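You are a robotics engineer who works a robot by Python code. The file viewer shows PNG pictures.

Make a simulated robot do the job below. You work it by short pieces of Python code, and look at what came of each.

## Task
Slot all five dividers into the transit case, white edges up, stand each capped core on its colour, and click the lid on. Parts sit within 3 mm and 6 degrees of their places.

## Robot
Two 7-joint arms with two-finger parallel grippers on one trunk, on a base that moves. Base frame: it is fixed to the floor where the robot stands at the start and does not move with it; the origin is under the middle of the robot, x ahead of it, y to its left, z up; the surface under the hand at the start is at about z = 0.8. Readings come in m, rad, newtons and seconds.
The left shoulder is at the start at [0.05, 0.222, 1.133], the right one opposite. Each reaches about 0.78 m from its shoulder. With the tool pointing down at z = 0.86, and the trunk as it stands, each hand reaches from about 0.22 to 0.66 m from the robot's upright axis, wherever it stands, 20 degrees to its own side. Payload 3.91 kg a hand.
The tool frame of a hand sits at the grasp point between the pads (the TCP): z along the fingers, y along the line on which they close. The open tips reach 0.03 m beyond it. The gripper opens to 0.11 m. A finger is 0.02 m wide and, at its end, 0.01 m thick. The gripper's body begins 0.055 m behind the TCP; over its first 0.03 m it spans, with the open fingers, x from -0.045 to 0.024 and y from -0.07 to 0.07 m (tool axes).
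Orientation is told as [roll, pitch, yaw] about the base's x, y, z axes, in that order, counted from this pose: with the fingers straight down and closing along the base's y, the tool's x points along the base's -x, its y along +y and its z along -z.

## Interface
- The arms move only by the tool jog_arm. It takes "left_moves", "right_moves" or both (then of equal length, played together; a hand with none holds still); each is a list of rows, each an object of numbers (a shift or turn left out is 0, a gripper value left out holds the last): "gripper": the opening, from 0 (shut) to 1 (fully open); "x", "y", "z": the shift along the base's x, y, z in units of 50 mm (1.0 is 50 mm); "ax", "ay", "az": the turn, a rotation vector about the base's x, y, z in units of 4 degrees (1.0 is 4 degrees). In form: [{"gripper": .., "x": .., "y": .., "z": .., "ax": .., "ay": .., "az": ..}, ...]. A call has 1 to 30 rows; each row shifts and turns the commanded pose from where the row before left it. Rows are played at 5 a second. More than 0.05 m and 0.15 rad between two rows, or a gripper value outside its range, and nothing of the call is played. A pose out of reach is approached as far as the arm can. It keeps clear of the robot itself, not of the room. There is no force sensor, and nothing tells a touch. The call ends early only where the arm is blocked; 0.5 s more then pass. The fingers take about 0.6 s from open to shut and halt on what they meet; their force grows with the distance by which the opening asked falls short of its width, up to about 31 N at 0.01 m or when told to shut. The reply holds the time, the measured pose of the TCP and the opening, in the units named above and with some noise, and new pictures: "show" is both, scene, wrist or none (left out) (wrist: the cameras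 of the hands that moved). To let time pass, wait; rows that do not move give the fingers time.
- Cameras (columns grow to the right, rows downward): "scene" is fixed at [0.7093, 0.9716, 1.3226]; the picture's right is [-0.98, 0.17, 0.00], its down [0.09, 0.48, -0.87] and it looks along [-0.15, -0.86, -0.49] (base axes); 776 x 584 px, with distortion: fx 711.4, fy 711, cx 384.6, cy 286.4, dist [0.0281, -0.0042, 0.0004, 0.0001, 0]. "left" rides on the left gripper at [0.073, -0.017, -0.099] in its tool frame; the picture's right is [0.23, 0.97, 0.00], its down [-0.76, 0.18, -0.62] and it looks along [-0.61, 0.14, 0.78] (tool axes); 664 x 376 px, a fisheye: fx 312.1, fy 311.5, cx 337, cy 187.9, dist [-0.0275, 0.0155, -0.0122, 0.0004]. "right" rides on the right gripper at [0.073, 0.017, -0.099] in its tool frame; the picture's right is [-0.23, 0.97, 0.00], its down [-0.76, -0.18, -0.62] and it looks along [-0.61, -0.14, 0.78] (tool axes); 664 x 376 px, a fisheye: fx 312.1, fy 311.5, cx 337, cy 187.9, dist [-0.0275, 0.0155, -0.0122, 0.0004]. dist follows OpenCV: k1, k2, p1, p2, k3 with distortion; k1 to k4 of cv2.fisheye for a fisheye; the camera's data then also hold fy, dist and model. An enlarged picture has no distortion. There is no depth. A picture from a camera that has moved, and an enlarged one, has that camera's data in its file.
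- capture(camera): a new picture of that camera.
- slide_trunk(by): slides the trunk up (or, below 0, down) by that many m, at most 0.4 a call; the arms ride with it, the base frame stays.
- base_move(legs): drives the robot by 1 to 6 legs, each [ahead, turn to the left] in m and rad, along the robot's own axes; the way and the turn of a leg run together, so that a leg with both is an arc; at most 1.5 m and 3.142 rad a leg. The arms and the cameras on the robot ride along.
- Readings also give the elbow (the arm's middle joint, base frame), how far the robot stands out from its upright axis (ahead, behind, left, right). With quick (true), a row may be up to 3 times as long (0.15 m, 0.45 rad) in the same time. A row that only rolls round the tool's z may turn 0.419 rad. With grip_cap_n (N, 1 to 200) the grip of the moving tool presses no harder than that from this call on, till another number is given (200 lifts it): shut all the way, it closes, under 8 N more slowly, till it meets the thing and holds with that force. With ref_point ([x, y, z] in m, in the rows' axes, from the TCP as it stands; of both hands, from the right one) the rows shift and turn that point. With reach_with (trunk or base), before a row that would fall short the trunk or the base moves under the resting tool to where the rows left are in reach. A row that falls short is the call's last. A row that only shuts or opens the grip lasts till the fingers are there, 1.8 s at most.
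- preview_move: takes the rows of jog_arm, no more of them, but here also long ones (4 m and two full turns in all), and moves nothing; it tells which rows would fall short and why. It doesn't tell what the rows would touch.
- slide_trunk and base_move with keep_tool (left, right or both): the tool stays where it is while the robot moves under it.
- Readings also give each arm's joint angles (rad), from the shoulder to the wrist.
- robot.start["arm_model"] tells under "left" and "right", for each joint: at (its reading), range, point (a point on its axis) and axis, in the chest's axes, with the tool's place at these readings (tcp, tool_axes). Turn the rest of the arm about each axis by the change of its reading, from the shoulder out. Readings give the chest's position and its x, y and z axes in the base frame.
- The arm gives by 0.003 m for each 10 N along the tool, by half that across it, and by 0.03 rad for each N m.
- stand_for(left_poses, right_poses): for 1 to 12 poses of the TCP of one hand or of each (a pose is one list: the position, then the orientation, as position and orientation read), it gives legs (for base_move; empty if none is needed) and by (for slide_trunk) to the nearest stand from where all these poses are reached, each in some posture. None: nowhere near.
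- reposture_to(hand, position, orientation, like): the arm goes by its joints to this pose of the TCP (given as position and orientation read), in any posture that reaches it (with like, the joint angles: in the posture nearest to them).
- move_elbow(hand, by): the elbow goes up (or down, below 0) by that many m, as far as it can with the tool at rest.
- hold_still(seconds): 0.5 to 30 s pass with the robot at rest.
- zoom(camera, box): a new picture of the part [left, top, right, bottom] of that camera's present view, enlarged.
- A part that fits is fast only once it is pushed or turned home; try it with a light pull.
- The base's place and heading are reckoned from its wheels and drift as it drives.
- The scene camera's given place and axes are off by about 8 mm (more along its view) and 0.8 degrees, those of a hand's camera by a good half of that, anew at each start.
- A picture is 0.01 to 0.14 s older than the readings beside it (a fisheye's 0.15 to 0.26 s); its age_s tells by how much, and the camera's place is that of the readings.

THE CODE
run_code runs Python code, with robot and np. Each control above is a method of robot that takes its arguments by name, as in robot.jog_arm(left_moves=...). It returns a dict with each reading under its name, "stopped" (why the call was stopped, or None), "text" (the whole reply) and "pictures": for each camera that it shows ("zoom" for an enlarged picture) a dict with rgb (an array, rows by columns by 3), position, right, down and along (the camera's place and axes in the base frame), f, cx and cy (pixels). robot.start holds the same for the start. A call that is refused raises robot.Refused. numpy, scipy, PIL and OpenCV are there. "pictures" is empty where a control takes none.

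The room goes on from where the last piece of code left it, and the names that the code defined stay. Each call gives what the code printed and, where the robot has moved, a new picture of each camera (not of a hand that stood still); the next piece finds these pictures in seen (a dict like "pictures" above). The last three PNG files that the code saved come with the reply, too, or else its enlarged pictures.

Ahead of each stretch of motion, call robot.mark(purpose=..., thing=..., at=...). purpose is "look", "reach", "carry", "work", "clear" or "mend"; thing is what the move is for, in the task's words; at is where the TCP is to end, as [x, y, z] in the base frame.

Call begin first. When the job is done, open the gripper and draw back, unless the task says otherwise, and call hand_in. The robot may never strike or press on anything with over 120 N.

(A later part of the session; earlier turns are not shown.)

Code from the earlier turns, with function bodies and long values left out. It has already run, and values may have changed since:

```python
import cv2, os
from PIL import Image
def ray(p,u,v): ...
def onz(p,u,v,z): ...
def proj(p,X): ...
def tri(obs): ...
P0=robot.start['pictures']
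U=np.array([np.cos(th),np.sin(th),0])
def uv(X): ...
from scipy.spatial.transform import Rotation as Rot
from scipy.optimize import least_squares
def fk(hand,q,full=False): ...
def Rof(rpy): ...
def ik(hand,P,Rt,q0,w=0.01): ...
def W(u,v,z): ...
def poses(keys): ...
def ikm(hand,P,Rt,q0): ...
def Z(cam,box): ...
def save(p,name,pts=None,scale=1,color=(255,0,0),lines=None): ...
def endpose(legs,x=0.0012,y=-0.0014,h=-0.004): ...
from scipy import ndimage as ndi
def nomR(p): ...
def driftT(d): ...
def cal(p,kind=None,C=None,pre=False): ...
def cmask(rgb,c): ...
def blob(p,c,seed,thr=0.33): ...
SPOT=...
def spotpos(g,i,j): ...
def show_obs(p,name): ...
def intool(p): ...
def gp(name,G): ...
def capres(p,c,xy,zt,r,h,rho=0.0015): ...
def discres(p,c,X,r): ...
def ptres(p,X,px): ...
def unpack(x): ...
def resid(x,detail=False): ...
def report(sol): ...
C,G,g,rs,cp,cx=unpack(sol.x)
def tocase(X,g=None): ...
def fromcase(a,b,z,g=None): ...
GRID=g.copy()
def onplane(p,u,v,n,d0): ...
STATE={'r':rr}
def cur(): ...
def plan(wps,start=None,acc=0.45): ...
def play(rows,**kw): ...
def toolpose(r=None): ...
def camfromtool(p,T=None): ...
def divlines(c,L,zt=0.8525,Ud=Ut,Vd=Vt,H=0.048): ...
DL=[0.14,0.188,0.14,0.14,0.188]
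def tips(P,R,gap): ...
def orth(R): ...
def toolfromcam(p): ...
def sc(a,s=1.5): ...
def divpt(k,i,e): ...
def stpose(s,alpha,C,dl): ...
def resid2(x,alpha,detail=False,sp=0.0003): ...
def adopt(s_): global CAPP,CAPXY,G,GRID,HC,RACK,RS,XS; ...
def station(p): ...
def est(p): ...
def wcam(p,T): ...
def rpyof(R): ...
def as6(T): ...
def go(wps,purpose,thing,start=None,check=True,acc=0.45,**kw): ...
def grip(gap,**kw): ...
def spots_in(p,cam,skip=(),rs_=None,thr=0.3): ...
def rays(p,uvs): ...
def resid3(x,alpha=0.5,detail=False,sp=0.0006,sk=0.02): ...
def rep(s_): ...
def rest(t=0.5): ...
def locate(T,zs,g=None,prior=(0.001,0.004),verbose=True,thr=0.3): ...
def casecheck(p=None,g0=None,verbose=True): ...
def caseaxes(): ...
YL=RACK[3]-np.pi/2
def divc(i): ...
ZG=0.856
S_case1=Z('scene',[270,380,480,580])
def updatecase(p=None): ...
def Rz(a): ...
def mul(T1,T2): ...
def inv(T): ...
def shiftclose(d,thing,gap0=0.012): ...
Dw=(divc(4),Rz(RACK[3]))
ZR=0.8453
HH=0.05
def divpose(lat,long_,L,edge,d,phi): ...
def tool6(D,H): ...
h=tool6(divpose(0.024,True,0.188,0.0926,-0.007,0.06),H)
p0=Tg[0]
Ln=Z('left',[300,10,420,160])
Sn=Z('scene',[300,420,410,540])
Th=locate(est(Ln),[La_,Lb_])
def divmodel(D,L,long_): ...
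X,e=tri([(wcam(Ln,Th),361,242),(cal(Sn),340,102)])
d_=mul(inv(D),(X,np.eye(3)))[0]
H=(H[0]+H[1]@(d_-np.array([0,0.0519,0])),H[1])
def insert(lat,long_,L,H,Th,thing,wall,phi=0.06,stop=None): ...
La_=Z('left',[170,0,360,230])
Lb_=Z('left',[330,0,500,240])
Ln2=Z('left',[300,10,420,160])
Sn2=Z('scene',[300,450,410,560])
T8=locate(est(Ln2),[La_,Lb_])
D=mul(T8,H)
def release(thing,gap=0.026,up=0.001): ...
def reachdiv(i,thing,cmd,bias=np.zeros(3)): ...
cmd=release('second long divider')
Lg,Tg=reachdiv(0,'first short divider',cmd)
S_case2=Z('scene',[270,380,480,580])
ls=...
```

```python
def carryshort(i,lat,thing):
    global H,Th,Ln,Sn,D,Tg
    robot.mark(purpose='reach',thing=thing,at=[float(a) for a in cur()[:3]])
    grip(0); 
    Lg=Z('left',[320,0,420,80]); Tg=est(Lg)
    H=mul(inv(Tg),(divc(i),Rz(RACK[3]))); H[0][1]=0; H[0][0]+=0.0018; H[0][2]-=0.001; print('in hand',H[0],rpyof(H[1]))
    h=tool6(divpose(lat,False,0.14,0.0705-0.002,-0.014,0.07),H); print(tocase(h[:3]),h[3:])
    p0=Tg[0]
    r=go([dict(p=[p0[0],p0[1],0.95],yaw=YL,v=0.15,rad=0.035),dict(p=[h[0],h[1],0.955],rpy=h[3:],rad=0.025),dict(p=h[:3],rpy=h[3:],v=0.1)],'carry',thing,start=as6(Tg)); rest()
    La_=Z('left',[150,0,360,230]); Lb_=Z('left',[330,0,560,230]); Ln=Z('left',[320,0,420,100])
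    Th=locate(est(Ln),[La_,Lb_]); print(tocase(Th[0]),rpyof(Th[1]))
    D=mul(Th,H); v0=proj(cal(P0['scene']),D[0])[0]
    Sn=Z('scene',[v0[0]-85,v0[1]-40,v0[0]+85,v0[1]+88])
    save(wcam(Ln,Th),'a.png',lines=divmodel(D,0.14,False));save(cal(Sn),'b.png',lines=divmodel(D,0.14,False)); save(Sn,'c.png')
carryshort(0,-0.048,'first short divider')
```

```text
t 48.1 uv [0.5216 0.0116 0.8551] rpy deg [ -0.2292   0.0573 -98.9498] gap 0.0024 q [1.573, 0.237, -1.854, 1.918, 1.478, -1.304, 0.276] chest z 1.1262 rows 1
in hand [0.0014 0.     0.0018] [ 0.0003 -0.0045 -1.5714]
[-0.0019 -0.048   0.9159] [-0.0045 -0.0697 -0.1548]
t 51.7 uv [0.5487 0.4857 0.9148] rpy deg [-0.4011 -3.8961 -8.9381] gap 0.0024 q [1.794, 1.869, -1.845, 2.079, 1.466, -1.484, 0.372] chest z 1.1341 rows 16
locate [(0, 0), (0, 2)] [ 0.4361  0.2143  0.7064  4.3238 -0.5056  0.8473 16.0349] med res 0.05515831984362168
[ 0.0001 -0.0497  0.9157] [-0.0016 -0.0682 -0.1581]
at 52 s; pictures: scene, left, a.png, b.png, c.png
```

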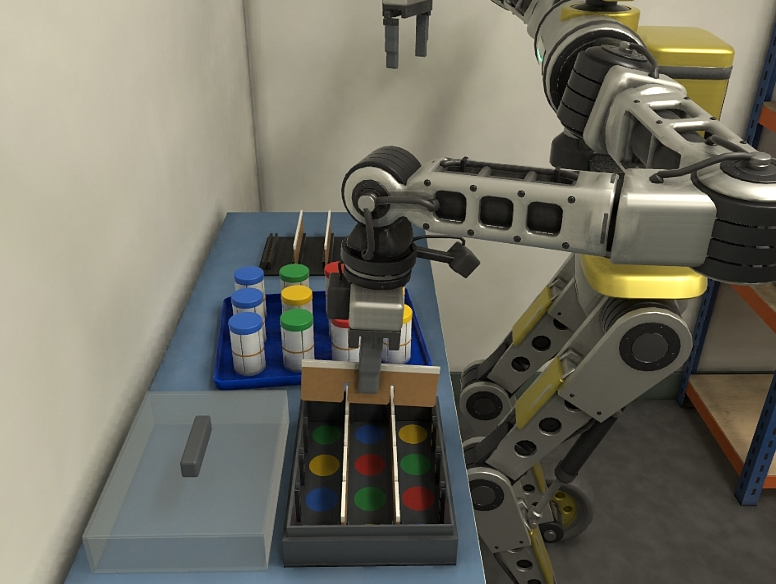

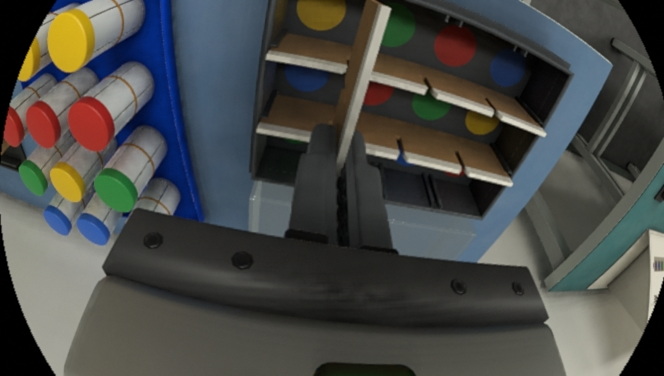

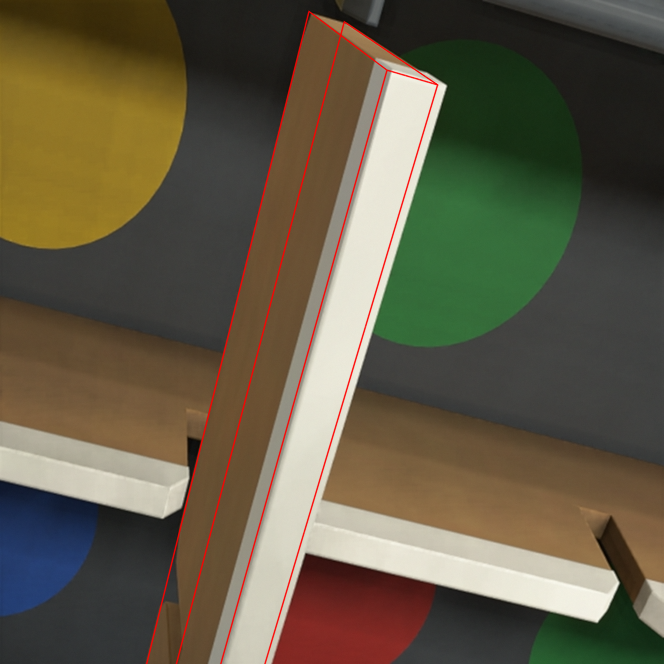

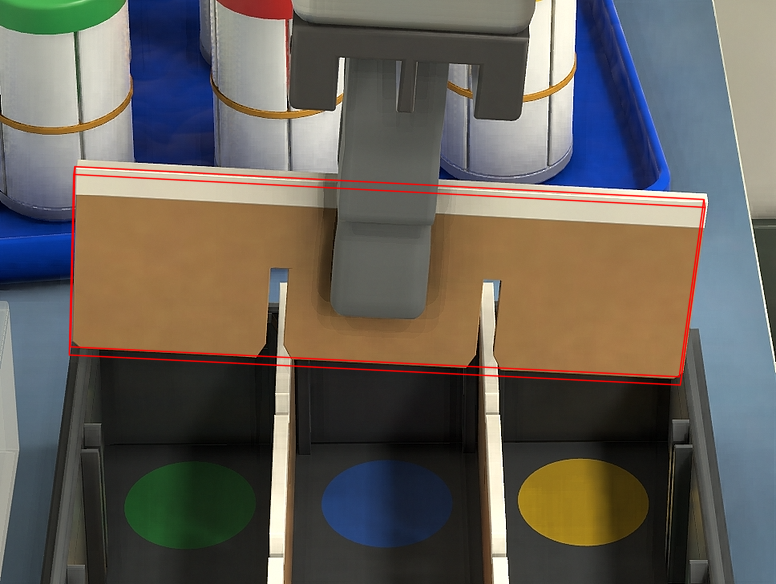

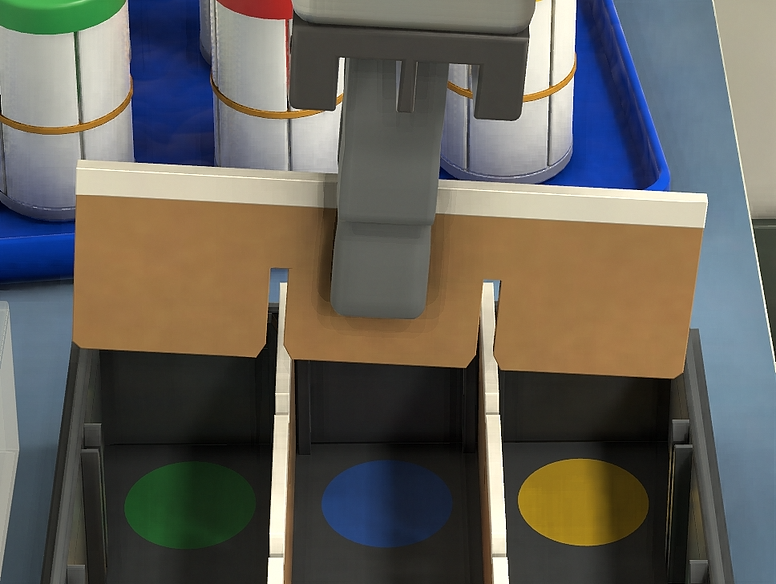

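```python
def spot_edges(p,cam,n=48,win=0.003):
    out=[]; rgb=cv2.GaussianBlur(p['rgb'].astype(np.float32),(0,0),0.8); h_,w_=rgb.shape[:2]
    sat=(rgb.max(2)-rgb.min(2)); rr_=np.linspace(0.016-win,0.016+win,41)
    for ij,cn in SPOT.items():
        X=spotpos(GRID,*ij); cm=None; pts=[]
        for a in np.linspace(0,2*np.pi,n,endpoint=False):
            Q=X+np.outer(rr_,[np.cos(a),np.sin(a),0])
            if ((Q[0]-cam['position'])@cam['along'])<0.02: continue
            q=proj(cam,Q)
            if q.min()<2 or q[:,0].max()>w_-3 or q[:,1].max()>h_-3: continue
            if cm is None: cm=cmask(p['rgb'],cn)
            co=[q[:,1],q[:,0]]; m=ndi.map_coordinates(cm,co,order=1); s=ndi.map_coordinates(sat,co,order=1); v=ndi.map_coordinates(rgb[...,1],co,order=1)
            if m[:5].min()<0.35 or s[-6:].max()>max(22,0.3*s[:5].mean()) or v[-6:].max()>135: continue
            if cn=='Y' and (ndi.map_coordinates(rgb[...,1],co,order=1)[:5].mean()<0.72*ndi.map_coordinates(rgb[...,0],co,order=1)[:5].mean()): continue
            k=np.argmin(np.diff(s)); lo,hi=max(k-4,0),min(k+5,40); t=(s[lo]+s[hi])/2
            j=lo+np.argmax(s[lo:hi+1]<t)
            if j==0: continue
            fr=(s[j-1]-t)/max(s[j-1]-s[j],1e-6); pts.append(q[j-1]+(q[j]-q[j-1])*fr)
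        if len(pts)>=8: out.append((p,False,ij,np.array(pts)))
    return out
def spots_in(p,cam,thr=None): return spot_edges(p,cam)
La_=Z('left',[150,0,360,230]); Lb_=Z('left',[330,0,560,230])
Te=est(Ln); Th=locate(Te,[La_,Lb_,Ln]); print(tocase(Th[0]),rpyof(Th[1]))
def jointfit(Te,H,zs,wpts,spts,cpts,Ln,Sn):
    obs=[]
    for p in zs: obs+=spot_edges(p,wcam(p,Te))
    cs=cal(Sn)
    def mk(d):
        return (Te[0]+d[:3],Rot.from_rotvec(d[3:6]).as_matrix()@Te[1]),(H[0]+d[7:10],Rot.from_rotvec(d[10:13]).as_matrix()@H[1])
    def f(d,det=False):
        T,Hn=mk(d); D=mul(T,Hn); cw=wcam(Ln,T)
        o=[discres(wcam(p,T),c,spotpos(GRID,*ij),d[6])/0.0003 for p,_,ij,c in obs]
        e=[ptres(cw,D[0]+D[1]@np.array(x),px)/0.00015 for x,px in wpts]+[ptres(cs,D[0]+D[1]@np.array(x),px)/0.0003 for x,px in spts]+[ptres(cw,X,px)/0.0004 for X,px in cpts]
        if det: return e
        return np.concatenate(o+e+[d[:3]/0.001,d[3:6]/0.004,[(d[6]-0.01603)/0.0001],d[7:10]/np.array([0.002,0.0002,0.002]),d[10:13]/np.array([0.004,0.005,0.002])])
    s=least_squares(f,np.r_[np.zeros(6),0.016,np.zeros(6)],loss='cauchy',f_scale=1.5,x_scale=0.001)
    print('fit',s.x*1000,[o[2] for o in obs]); print(np.round(np.array(f(s.x,True)).ravel(),1))
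    T,Hn=mk(s.x); D=mul(T,Hn); print('tool',tocase(T[0]),rpyof(T[1]),'divider',tocase(D[0]),Rot.from_matrix(Rz(GRID[3]+np.pi/2).T@D[1]).as_rotvec(),'H',Hn[0])
    return T,Hn
Th,H2=jointfit(Te,H,[La_,Lb_],[((0,0.07,0),(419,78.5))],[((0.0016,-0.07,0),(77,167.5)),((0.0016,0.07,0),(707,199)),((0.0015,-0.07,-0.048),(74,342)),((0.0015,0.07,-0.048),(684,372))],
   [(fromcase(-0.024,-0.0519,0.8542),(165.5,502.5)),(fromcase(-0.024,-0.0039,0.8542),(600.5,605.5))],Ln,Sn)
D=mul(Th,H2)
save(wcam(Ln,Th),'a.png',lines=divmodel(D,0.14,False));save(cal(Sn),'b.png',lines=divmodel(D,0.14,False))
im=np.ascontiguousarray(Lb_['rgb']).copy()
for o in spot_edges(Lb_,wcam(Lb_,Th)):
    for a in o[3]: cv2.circle(im,(int(a[0]),int(a[1])),2,(255,0,255),-1)
Image.fromarray(im).save('c.png')
```

```text
locate [(0, 0), (0, 0), (0, 1), (1, 1), (0, 2), (1, 2), (2, 2), (0, 3), (1, 3), (2, 3), (0, 0), (0, 1)] [ 0.4772  0.649   1.0464  0.667  -0.3168  1.4074 15.976 ] med res 0.027257477213585637
[ 0.0001 -0.0492  0.9161] [-0.0053 -0.0686 -0.1573]
fit [ 0.4401  0.7127  1.0693  0.2172 -0.6782  1.3772 15.9767  0.2975  0.0132 -1.8156 -1.497   2.8426  0.3596] [(0, 0), (0, 0), (0, 1), (1, 1), (0, 2), (1, 2), (2, 2), (0, 3), (1, 3), (2, 3)]
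[ 0.1 -1.  -1.6  0.4  0.3  0.7 -2.3 -0.3 -0.1 -0.9 -0.2  0.8  0.6  1.4]
tool [ 0.     -0.0492  0.9161] [-0.0056 -0.069  -0.1573] divider [-0.0017 -0.0492  0.916 ] [-0.0665 -0.0002 -0.0028] H [ 0.0017  0.     -0.0001]
at 52 s; pictures: a.png, b.png, c.png
```

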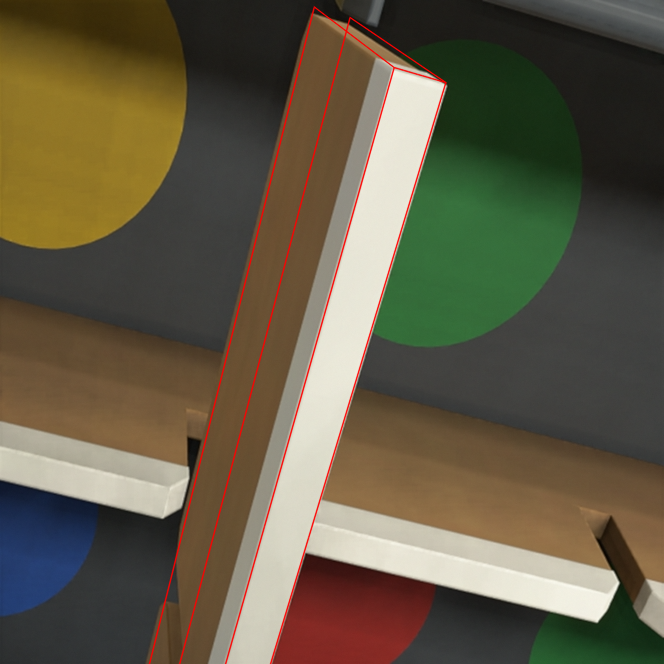

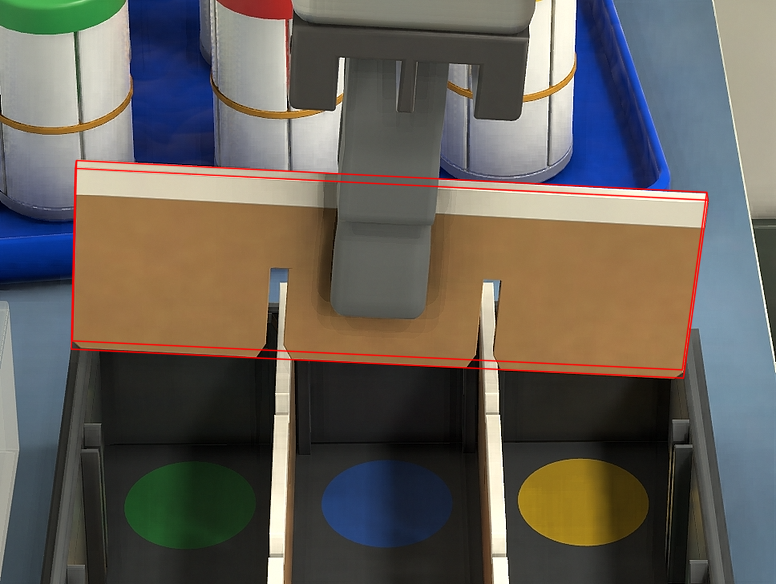

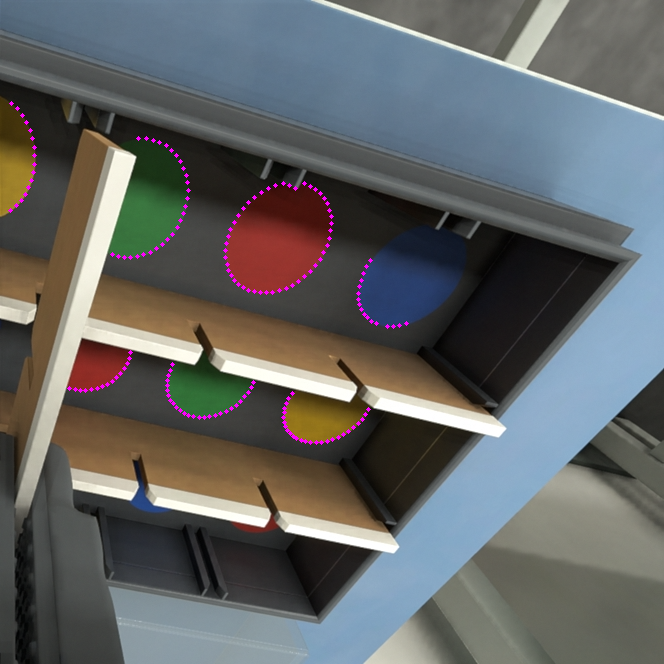

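```python
def finishshort(lat,H2,Th,thing):
    global T9
    r=insert(lat,False,0.14,H2,Th,thing,0.0705,phi=0.07); rest()
    La_=Z('left',[150,0,360,230]); Lb_=Z('left',[330,0,560,230]); Ln2=Z('left',[320,0,420,100])
    T9=locate(est(Ln2),[La_,Lb_]); print(tocase(T9[0]),rpyof(T9[1]),tocase(STATE['cmd'][:3]),STATE['cmd'][3:])
    D=mul(T9,H2); print('divider top',tocase(D[0]),Rot.from_matrix(Rz(GRID[3]+np.pi/2).T@D[1]).as_rotvec())
    v0=proj(cal(P0['scene']),D[0])[0]
    Sn2=Z('scene',[v0[0]-85,v0[1]-40,v0[0]+85,v0[1]+88])
    save(wcam(Ln2,T9),'a.png',lines=divmodel(D,0.14,False));save(cal(Sn2),'b.png')
finishshort(-0.048,H2,Th,'first short divider')
```

```text
t 55.3 uv [0.55   0.4892 0.8539] rpy deg [-0.3438  0.1146 -8.7663] gap 0.0024 q [1.686, 1.778, -1.977, 1.984, 1.433, -1.309, 0.386] chest z 1.1341 rows 14
locate [(0, 0), (0, 0), (0, 1), (1, 1), (0, 2), (1, 2), (1, 3)] [-0.3805 -0.7042  0.9573  1.0109 -0.0286  2.2041 15.9705] med res 0.021945402706727984
[ 0.001  -0.0473  0.8546] [-0.0061 -0.0016 -0.1522] [ 0.0014 -0.048   0.8531] [-0.006  -0.0026 -0.1544]
divider top [-0.0007 -0.0473  0.8547] [0.0009 0.0001 0.0023]
at 56 s; pictures: scene, left, a.png, b.png
```

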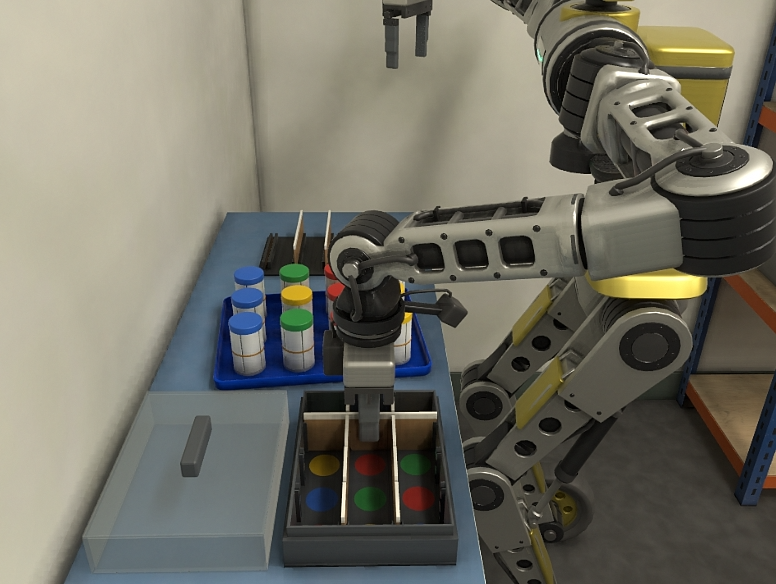

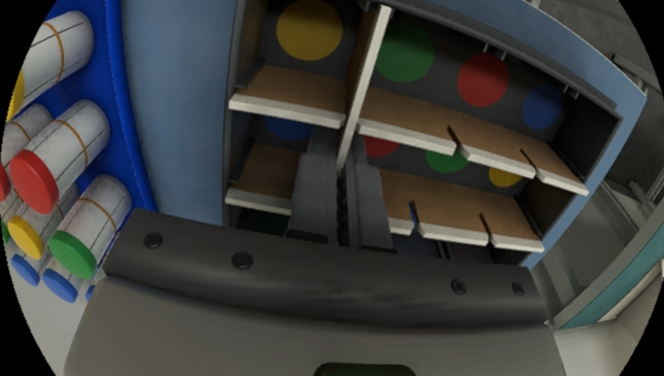

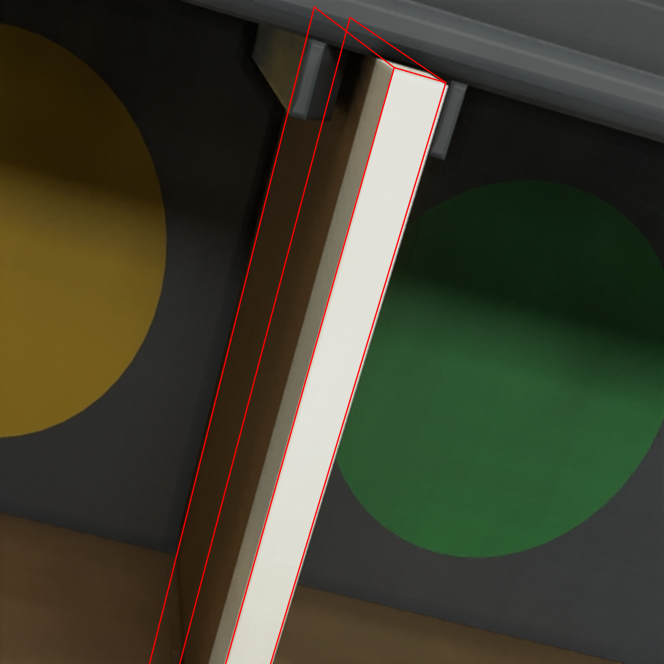

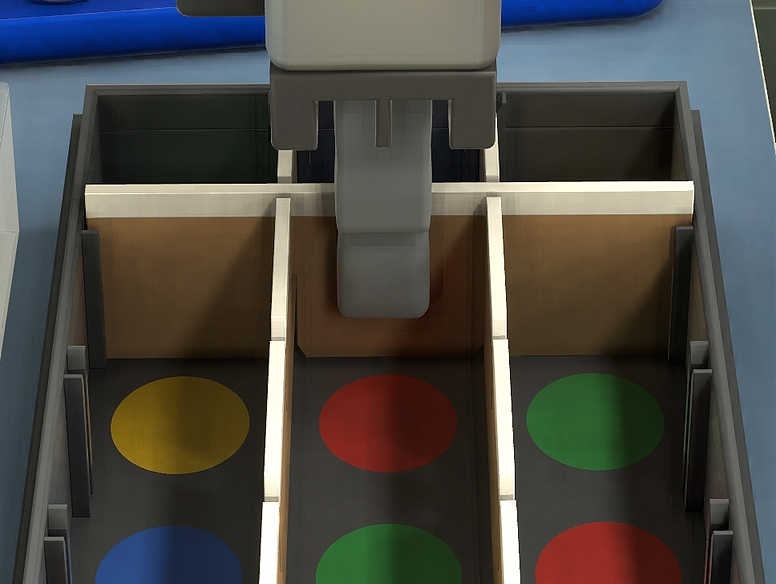

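```python
cmd=release('first short divider')
Lg,Tg=reachdiv(2,'second short divider',cmd)
S_case3=Z('scene',[270,380,480,580]); updatecase(S_case3); A_,B_=caseaxes()
def rimlines(): return [(fromcase(s*0.0705,-0.0945,ZR),fromcase(s*0.0705,0.0945,ZR)) for s in (-1,1)]+[(fromcase(-0.0705,s*0.0945,ZR),fromcase(0.0705,s*0.0945,ZR)) for s in (-1,1)]
save(cal(S_case3),'c.png',lines=rimlines())
```

```text
t 56.7 uv [0.5497 0.4895 0.853 ] rpy deg [-0.3438 -0.4584 -8.7663] gap 0.0263 q [1.772, 1.789, -2.054, 1.986, 1.414, -1.319, 0.384] chest z 1.1348 rows 1
t 60.8 uv [0.617  0.0131 0.8539] rpy deg [ -0.1146  -0.3438 -98.9498] gap 0.0263 q [1.546, 0.262, -1.827, 1.613, 1.536, -1.304, -0.058] chest z 1.1311 rows 18
est [ 0.6116 -0.0836  0.8544 -0.0004 -0.0064 -1.7275] cmd [ 0.6121 -0.0851  0.856   0.      0.     -1.7262] divider in tool [-0.0014  0.0006  0.0021]
case shift [(0, 1), (1, 1), (2, 1), (0, 2), (1, 2), (2, 2)] [-0.1893  0.0817 -0.9103 15.9567]
at 61 s; pictures: scene, left, a.png, b.png, c.png
```

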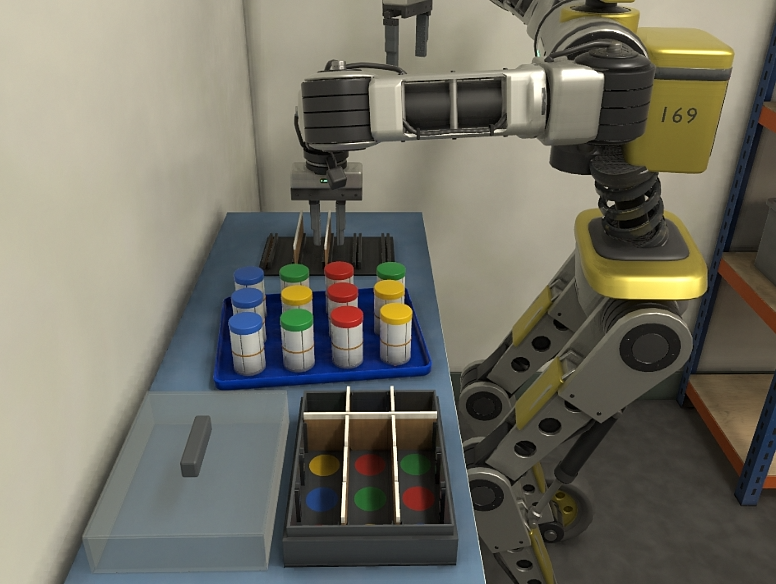

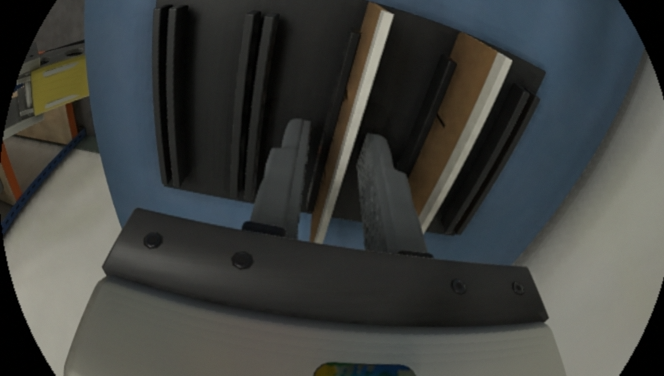

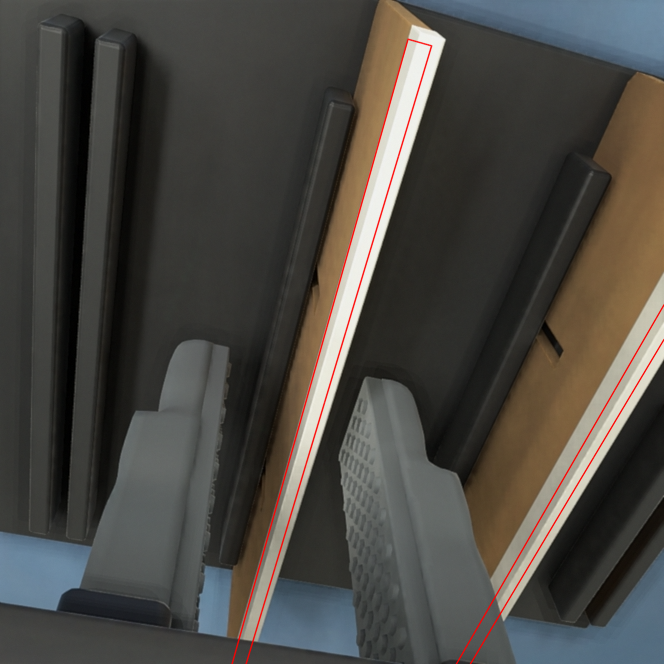

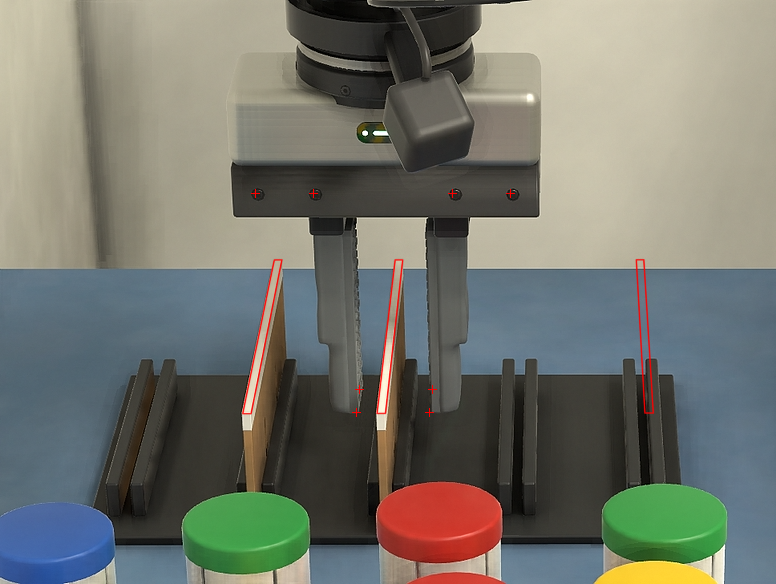

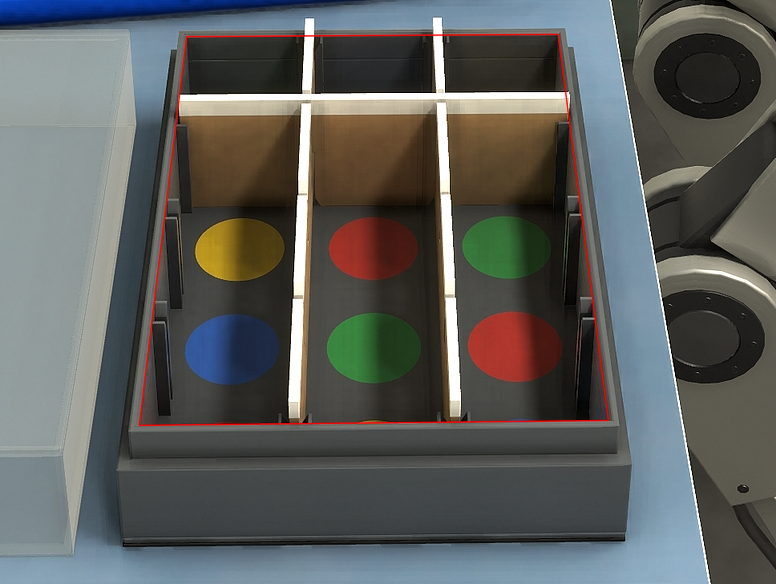

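```python
def carryshort(i,lat,thing,du=0.0):
    global H,Th,Ln,Sn,D,Tg,La_,Lb_,Te
    if abs(du)>0.0008: shiftclose(U*du,thing)
    else:
        robot.mark(purpose='reach',thing=thing,at=[float(a) for a in cur()[:3]]); grip(0)
    Lg=Z('left',[320,0,420,80]); Tg=est(Lg)
    H=mul(inv(Tg),(divc(i),Rz(RACK[3]))); H[0][1]=0; H[0][0]+=0.0015; H[0][2]-=0.002; print('in hand',H[0],rpyof(H[1]))
    h=tool6(divpose(lat,False,0.14,0.0705-0.002,-0.014,0.07),H); print(tocase(h[:3]),h[3:])
    p0=Tg[0]
    r=go([dict(p=[p0[0],p0[1],0.95],yaw=YL,v=0.15,rad=0.035),dict(p=[h[0],h[1],0.955],rpy=h[3:],rad=0.025),dict(p=h[:3],rpy=h[3:],v=0.1)],'carry',thing,start=as6(Tg)); rest()
    La_=Z('left',[130,0,360,230]); Lb_=Z('left',[330,0,560,230]); Ln=Z('left',[320,0,420,100]); Te=est(Ln)
    Th=locate(Te,[La_,Lb_]); print(tocase(Th[0]),rpyof(Th[1]))
    D=mul(Th,H); v0=proj(cal(P0['scene']),D[0])[0]
    Sn=Z('scene',[v0[0]-85,v0[1]-40,v0[0]+85,v0[1]+88])
    save(Ln,'a.png');save(cal(Sn),'b.png',lines=divmodel(D,0.14,False)); save(Sn,'c.png')
    print('pred wrist',proj(wcam(Ln,Th),D[0]+D[1]@[0,0.07,0]),'scene',proj(cal(Sn),[D[0]+D[1]@np.array(x) for x in [(0.0016,-0.07,0),(0.0016,0.07,0),(0.0015,-0.07,-0.048),(0.0015,0.07,-0.048)]]))
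carryshort(2,0.0,'second short divider',0.0014)
```

```text
t 62.0 uv [0.6179 0.0125 0.8539] rpy deg [ -0.1146  -0.3438 -98.9498] gap 0.0022 q [1.545, 0.26, -1.826, 1.604, 1.536, -1.306, -0.065] chest z 1.1311 rows 3
in hand [ 0.0003  0.     -0.0003] [-0.0064 -0.     -1.5718]
[-0.0028 -0.      0.9138] [ 0.     -0.0764 -0.1561]
t 66.1 uv [0.5489 0.5349 0.9157] rpy deg [ 0.     -4.1826 -8.8808] gap 0.0022 q [1.829, 1.918, -1.855, 1.951, 1.457, -1.494, 0.202] chest z 1.1342 rows 18
locate [(0, 0), (0, 1), (1, 1), (0, 1), (0, 2), (1, 2), (0, 3), (1, 3)] [-1.5367 -0.3685  0.7559  0.8827 -0.3373  1.0565 15.9656] med res 0.030581125022667577
[-0.0016 -0.0003  0.9156] [ 0.0028 -0.0728 -0.1535]
pred wrist [[411.3026 104.3592]] scene [[ 53.6574 174.2769]
 [726.3962 204.6964]
 [ 50.1366 354.2937]
 [700.6858 381.6668]]
at 67 s; pictures: scene, left, a.png, b.png, c.png
```

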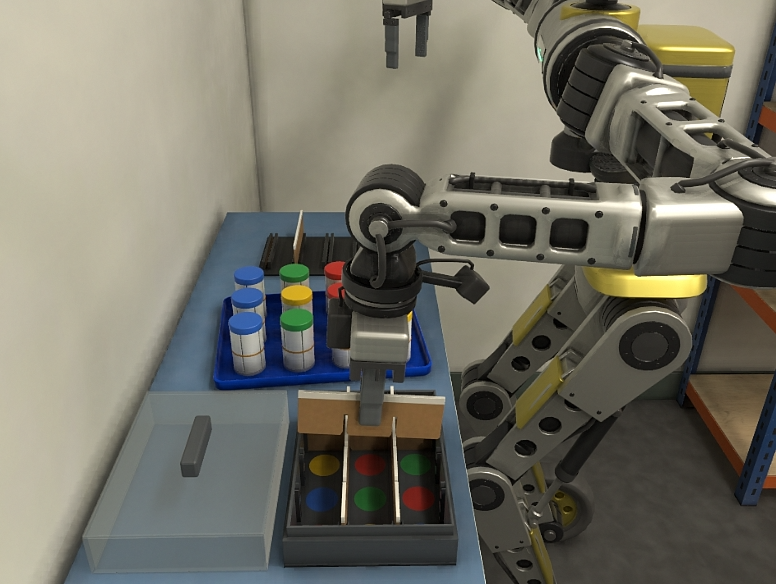

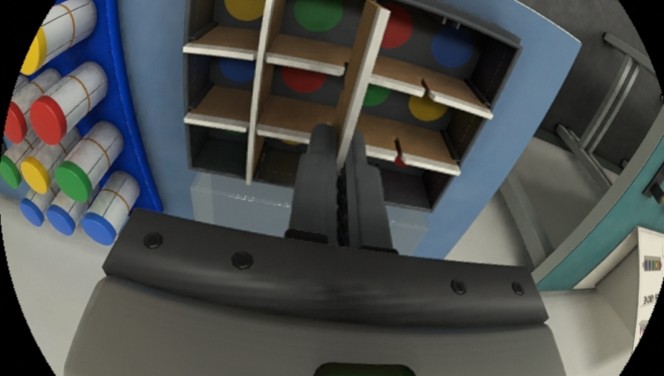

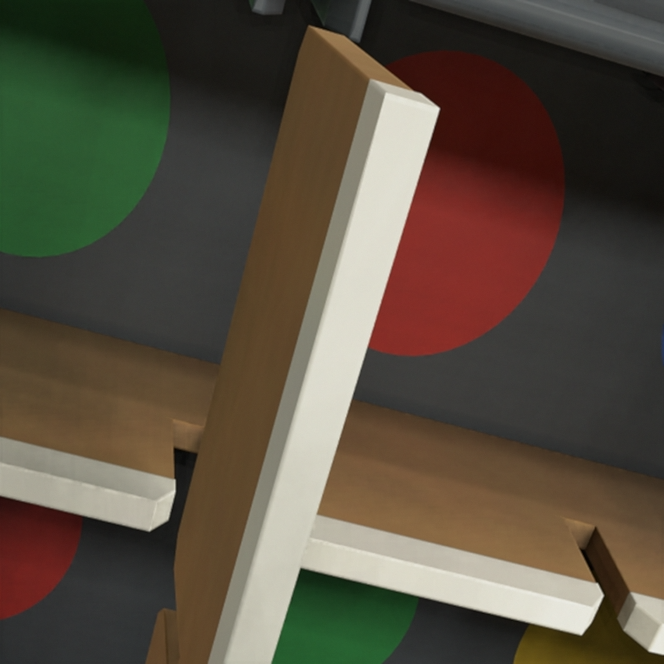

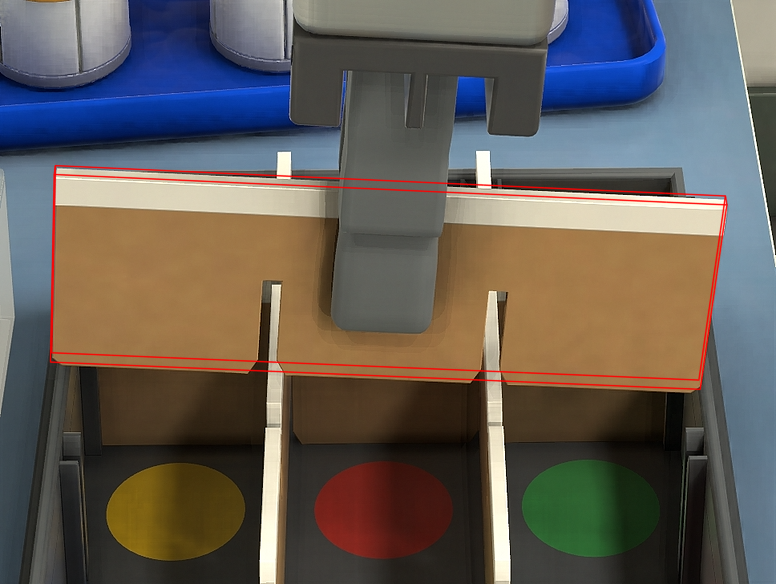

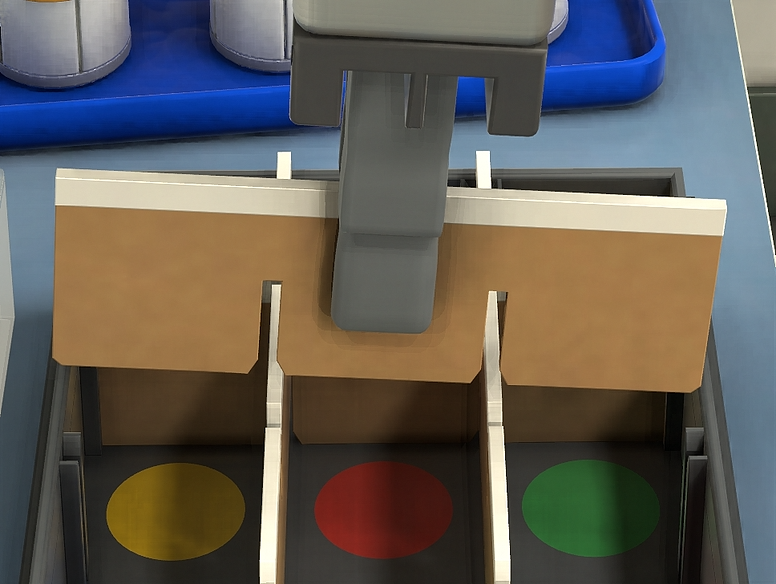

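```python
SP=[(0.0016,-0.07,0),(0.0016,0.07,0),(0.0015,-0.07,-0.048),(0.0015,0.07,-0.048)]
Th,H2=jointfit(Te,H,[La_,Lb_],[((0,0.07,0),(412.5,100))],list(zip(SP,[(55.5,177),(726,207),(53,358),(701,386)])),
   [(fromcase(-0.024,-0.0039,0.8542),(154,515)),(fromcase(-0.024,0.0441,0.8542),(586,617))],Ln,Sn)
assert np.linalg.norm(H2[0]-H[0])<0.002
finishshort(0.0,H2,Th,'second short divider')
```

```text
fit [-1.4902 -0.4202  0.755   1.2964  0.0703  1.0315 15.9684  0.2294  0.0497  0.8018 -1.3476  0.5922  0.6298] [(0, 0), (0, 1), (1, 1), (0, 1), (0, 2), (1, 2), (0, 3), (1, 3)]
[-0.1 -0.4 -0.7  0.4  0.6  0.5 -1.3 -0.3  0.3 -0.9 -1.2  0.8 -0.1  1.5]
tool [-0.0016 -0.0003  0.9156] [ 0.0031 -0.0724 -0.1535] divider [-0.0021 -0.0002  0.9151] [-0.0654 -0.0045  0.0021] H [0.0006 0.     0.0005]
t 69.6 uv [0.5484 0.537  0.8547] rpy deg [ 0.1719 -0.2865 -8.8236] gap 0.0022 q [1.744, 1.833, -1.995, 1.864, 1.449, -1.333, 0.211] chest z 1.1308 rows 13
locate [(0, 0), (0, 1), (1, 1), (0, 1), (0, 2), (1, 2), (1, 3)] [ 0.3706 -0.4833  0.7653  0.015  -1.1664  0.132  15.9572] med res 0.02124229568384317
[0.0001 0.0005 0.8548] [ 0.0028 -0.0059 -0.1543] [ 0.0003 -0.      0.8537] [-0.0014 -0.0069 -0.1555]
divider top [-0.0004  0.0005  0.8543] [ 0.001  -0.0042  0.0012]
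at 70 s; pictures: scene, left, a.png, b.png
```

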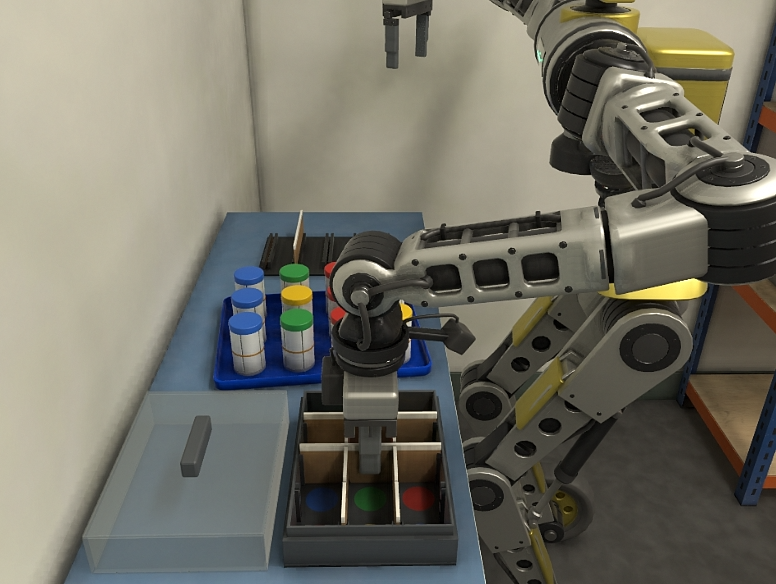

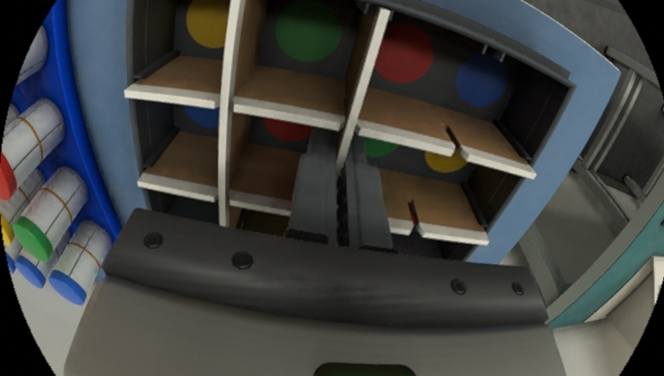

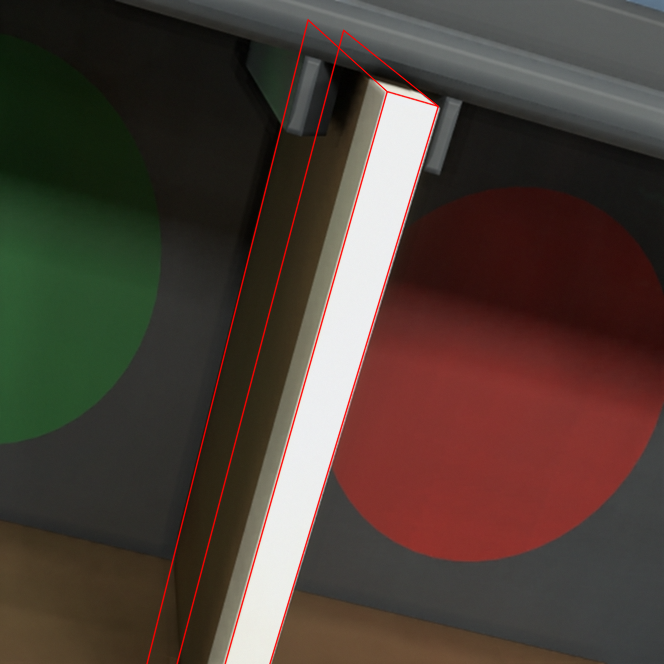

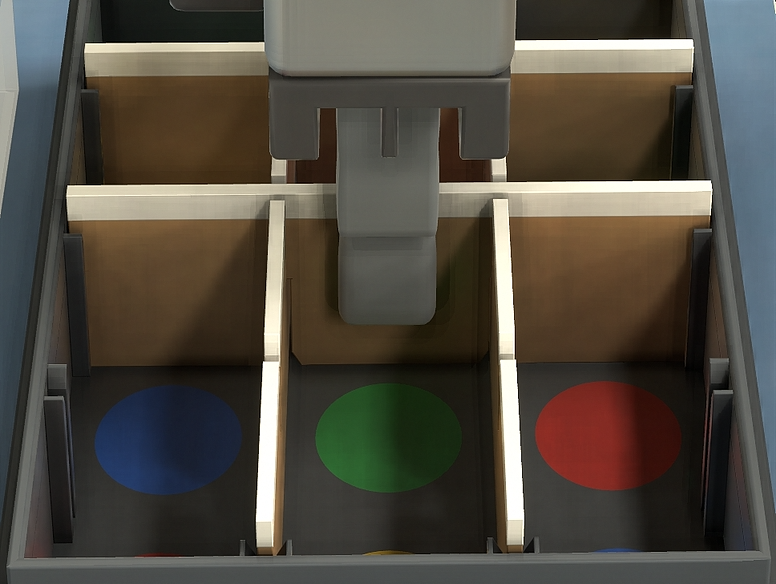

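```python
cmd=release('second short divider')
Lg,Tg=reachdiv(3,'third short divider',cmd,bias=U*0.0014)
S_case4=Z('scene',[270,380,480,580]); updatecase(S_case4); A_,B_=caseaxes()
save(cal(S_case4),'c.png',lines=rimlines())
```

```text
t 70.6 uv [0.5484 0.537  0.8546] rpy deg [ 0.1719 -0.2865 -8.8236] gap 0.0263 q [1.742, 1.831, -1.995, 1.864, 1.449, -1.333, 0.213] chest z 1.1308 rows 1
t 74.9 uv [0.6688 0.0127 0.8577] rpy deg [ -0.1719  -0.1146 -98.5487] gap 0.0263 q [1.538, 0.223, -1.819, 1.388, 1.59, -1.312, -0.246] chest z 1.1339 rows 19
est [ 0.6626 -0.0917  0.8571 -0.0021 -0.0026 -1.7223] cmd [ 0.6609 -0.0928  0.856   0.      0.     -1.7262] divider in tool [-0.0013 -0.0029  0.0048]
case shift [(0, 2), (1, 2), (2, 2)] [-0.0189  0.0246 -0.4621 15.955 ]
at 75 s; pictures: scene, left, a.png, b.png, c.png
```

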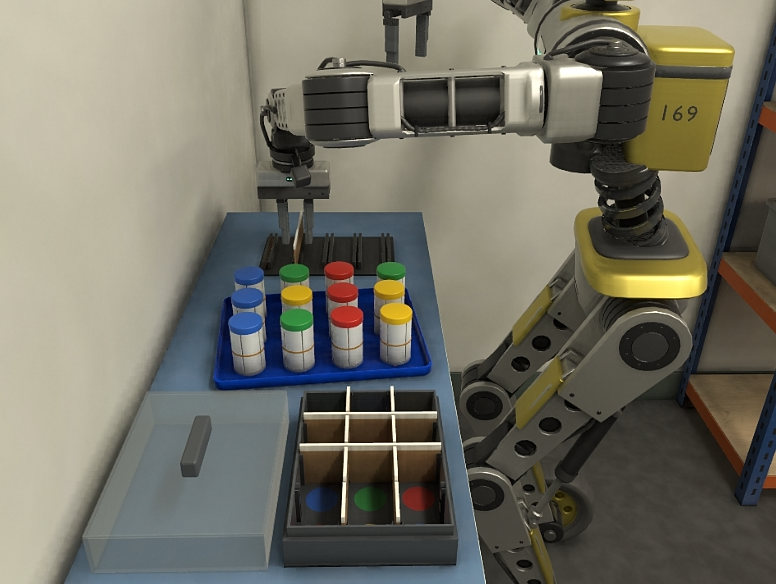

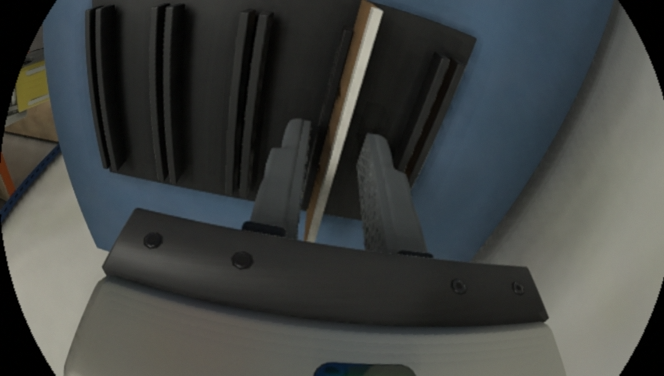

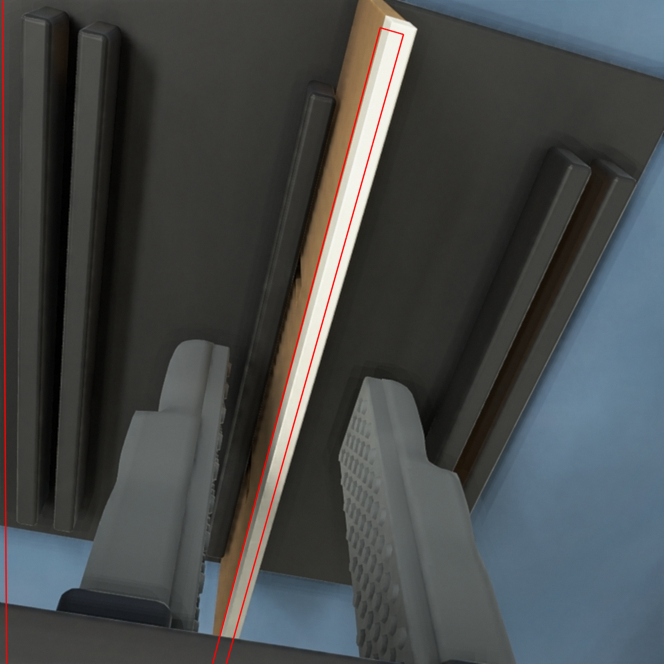

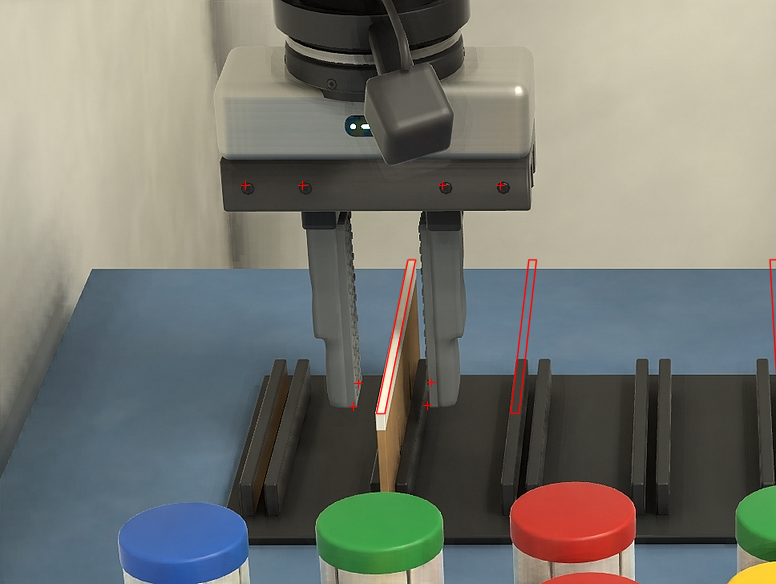

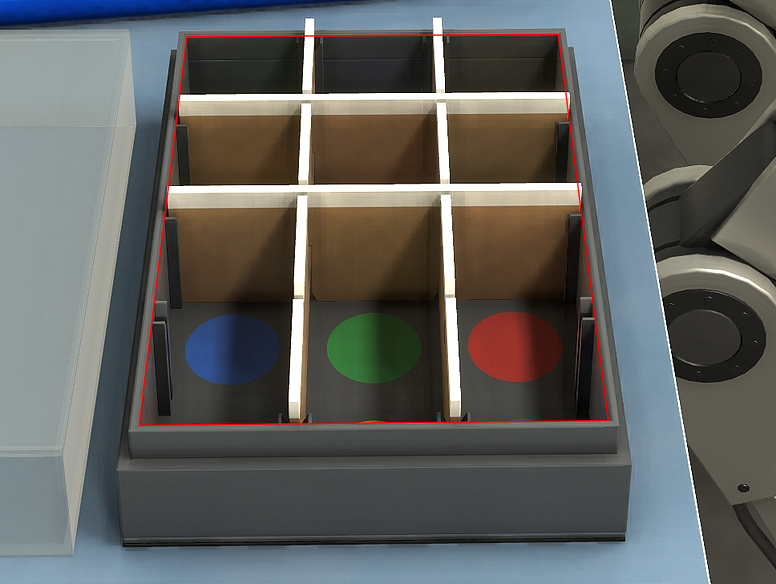

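```python
carryshort(3,0.048,'third short divider',-0.002)
```

```text
t 76.1 uv [0.6671 0.0137 0.8555] rpy deg [ -0.1719  -0.0573 -98.6633] gap 0.0022 q [1.538, 0.225, -1.82, 1.396, 1.585, -1.309, -0.239] chest z 1.1338 rows 3
in hand [0.0002 0.     0.0012] [-0.0021 -0.0022 -1.5674]
[-0.003   0.048   0.9152] [-0.0024 -0.0721 -0.1521]
t 80.3 uv [0.543  0.5821 0.9151] rpy deg [-0.2292 -3.8961 -8.7663] gap 0.0022 q [1.822, 1.937, -1.815, 1.803, 1.484, -1.513, 0.033] chest z 1.1304 rows 19
locate [(0, 0), (0, 1), (1, 1), (0, 2), (1, 2), (0, 2), (1, 3)] [ 0.2031 -0.4505  1.1992  3.2069 -0.2262  1.1682 15.957 ] med res 0.027260737641938287
[-0.0052  0.0463  0.9163] [-0.0026 -0.0696 -0.153 ]
pred wrist [[411.1691 105.0382]] scene [[ 32.2747 173.9432]
 [747.3246 206.8303]
 [ 28.4705 359.1011]
 [718.359  388.7175]]
at 81 s; pictures: scene, left, a.png, b.png, c.png
```

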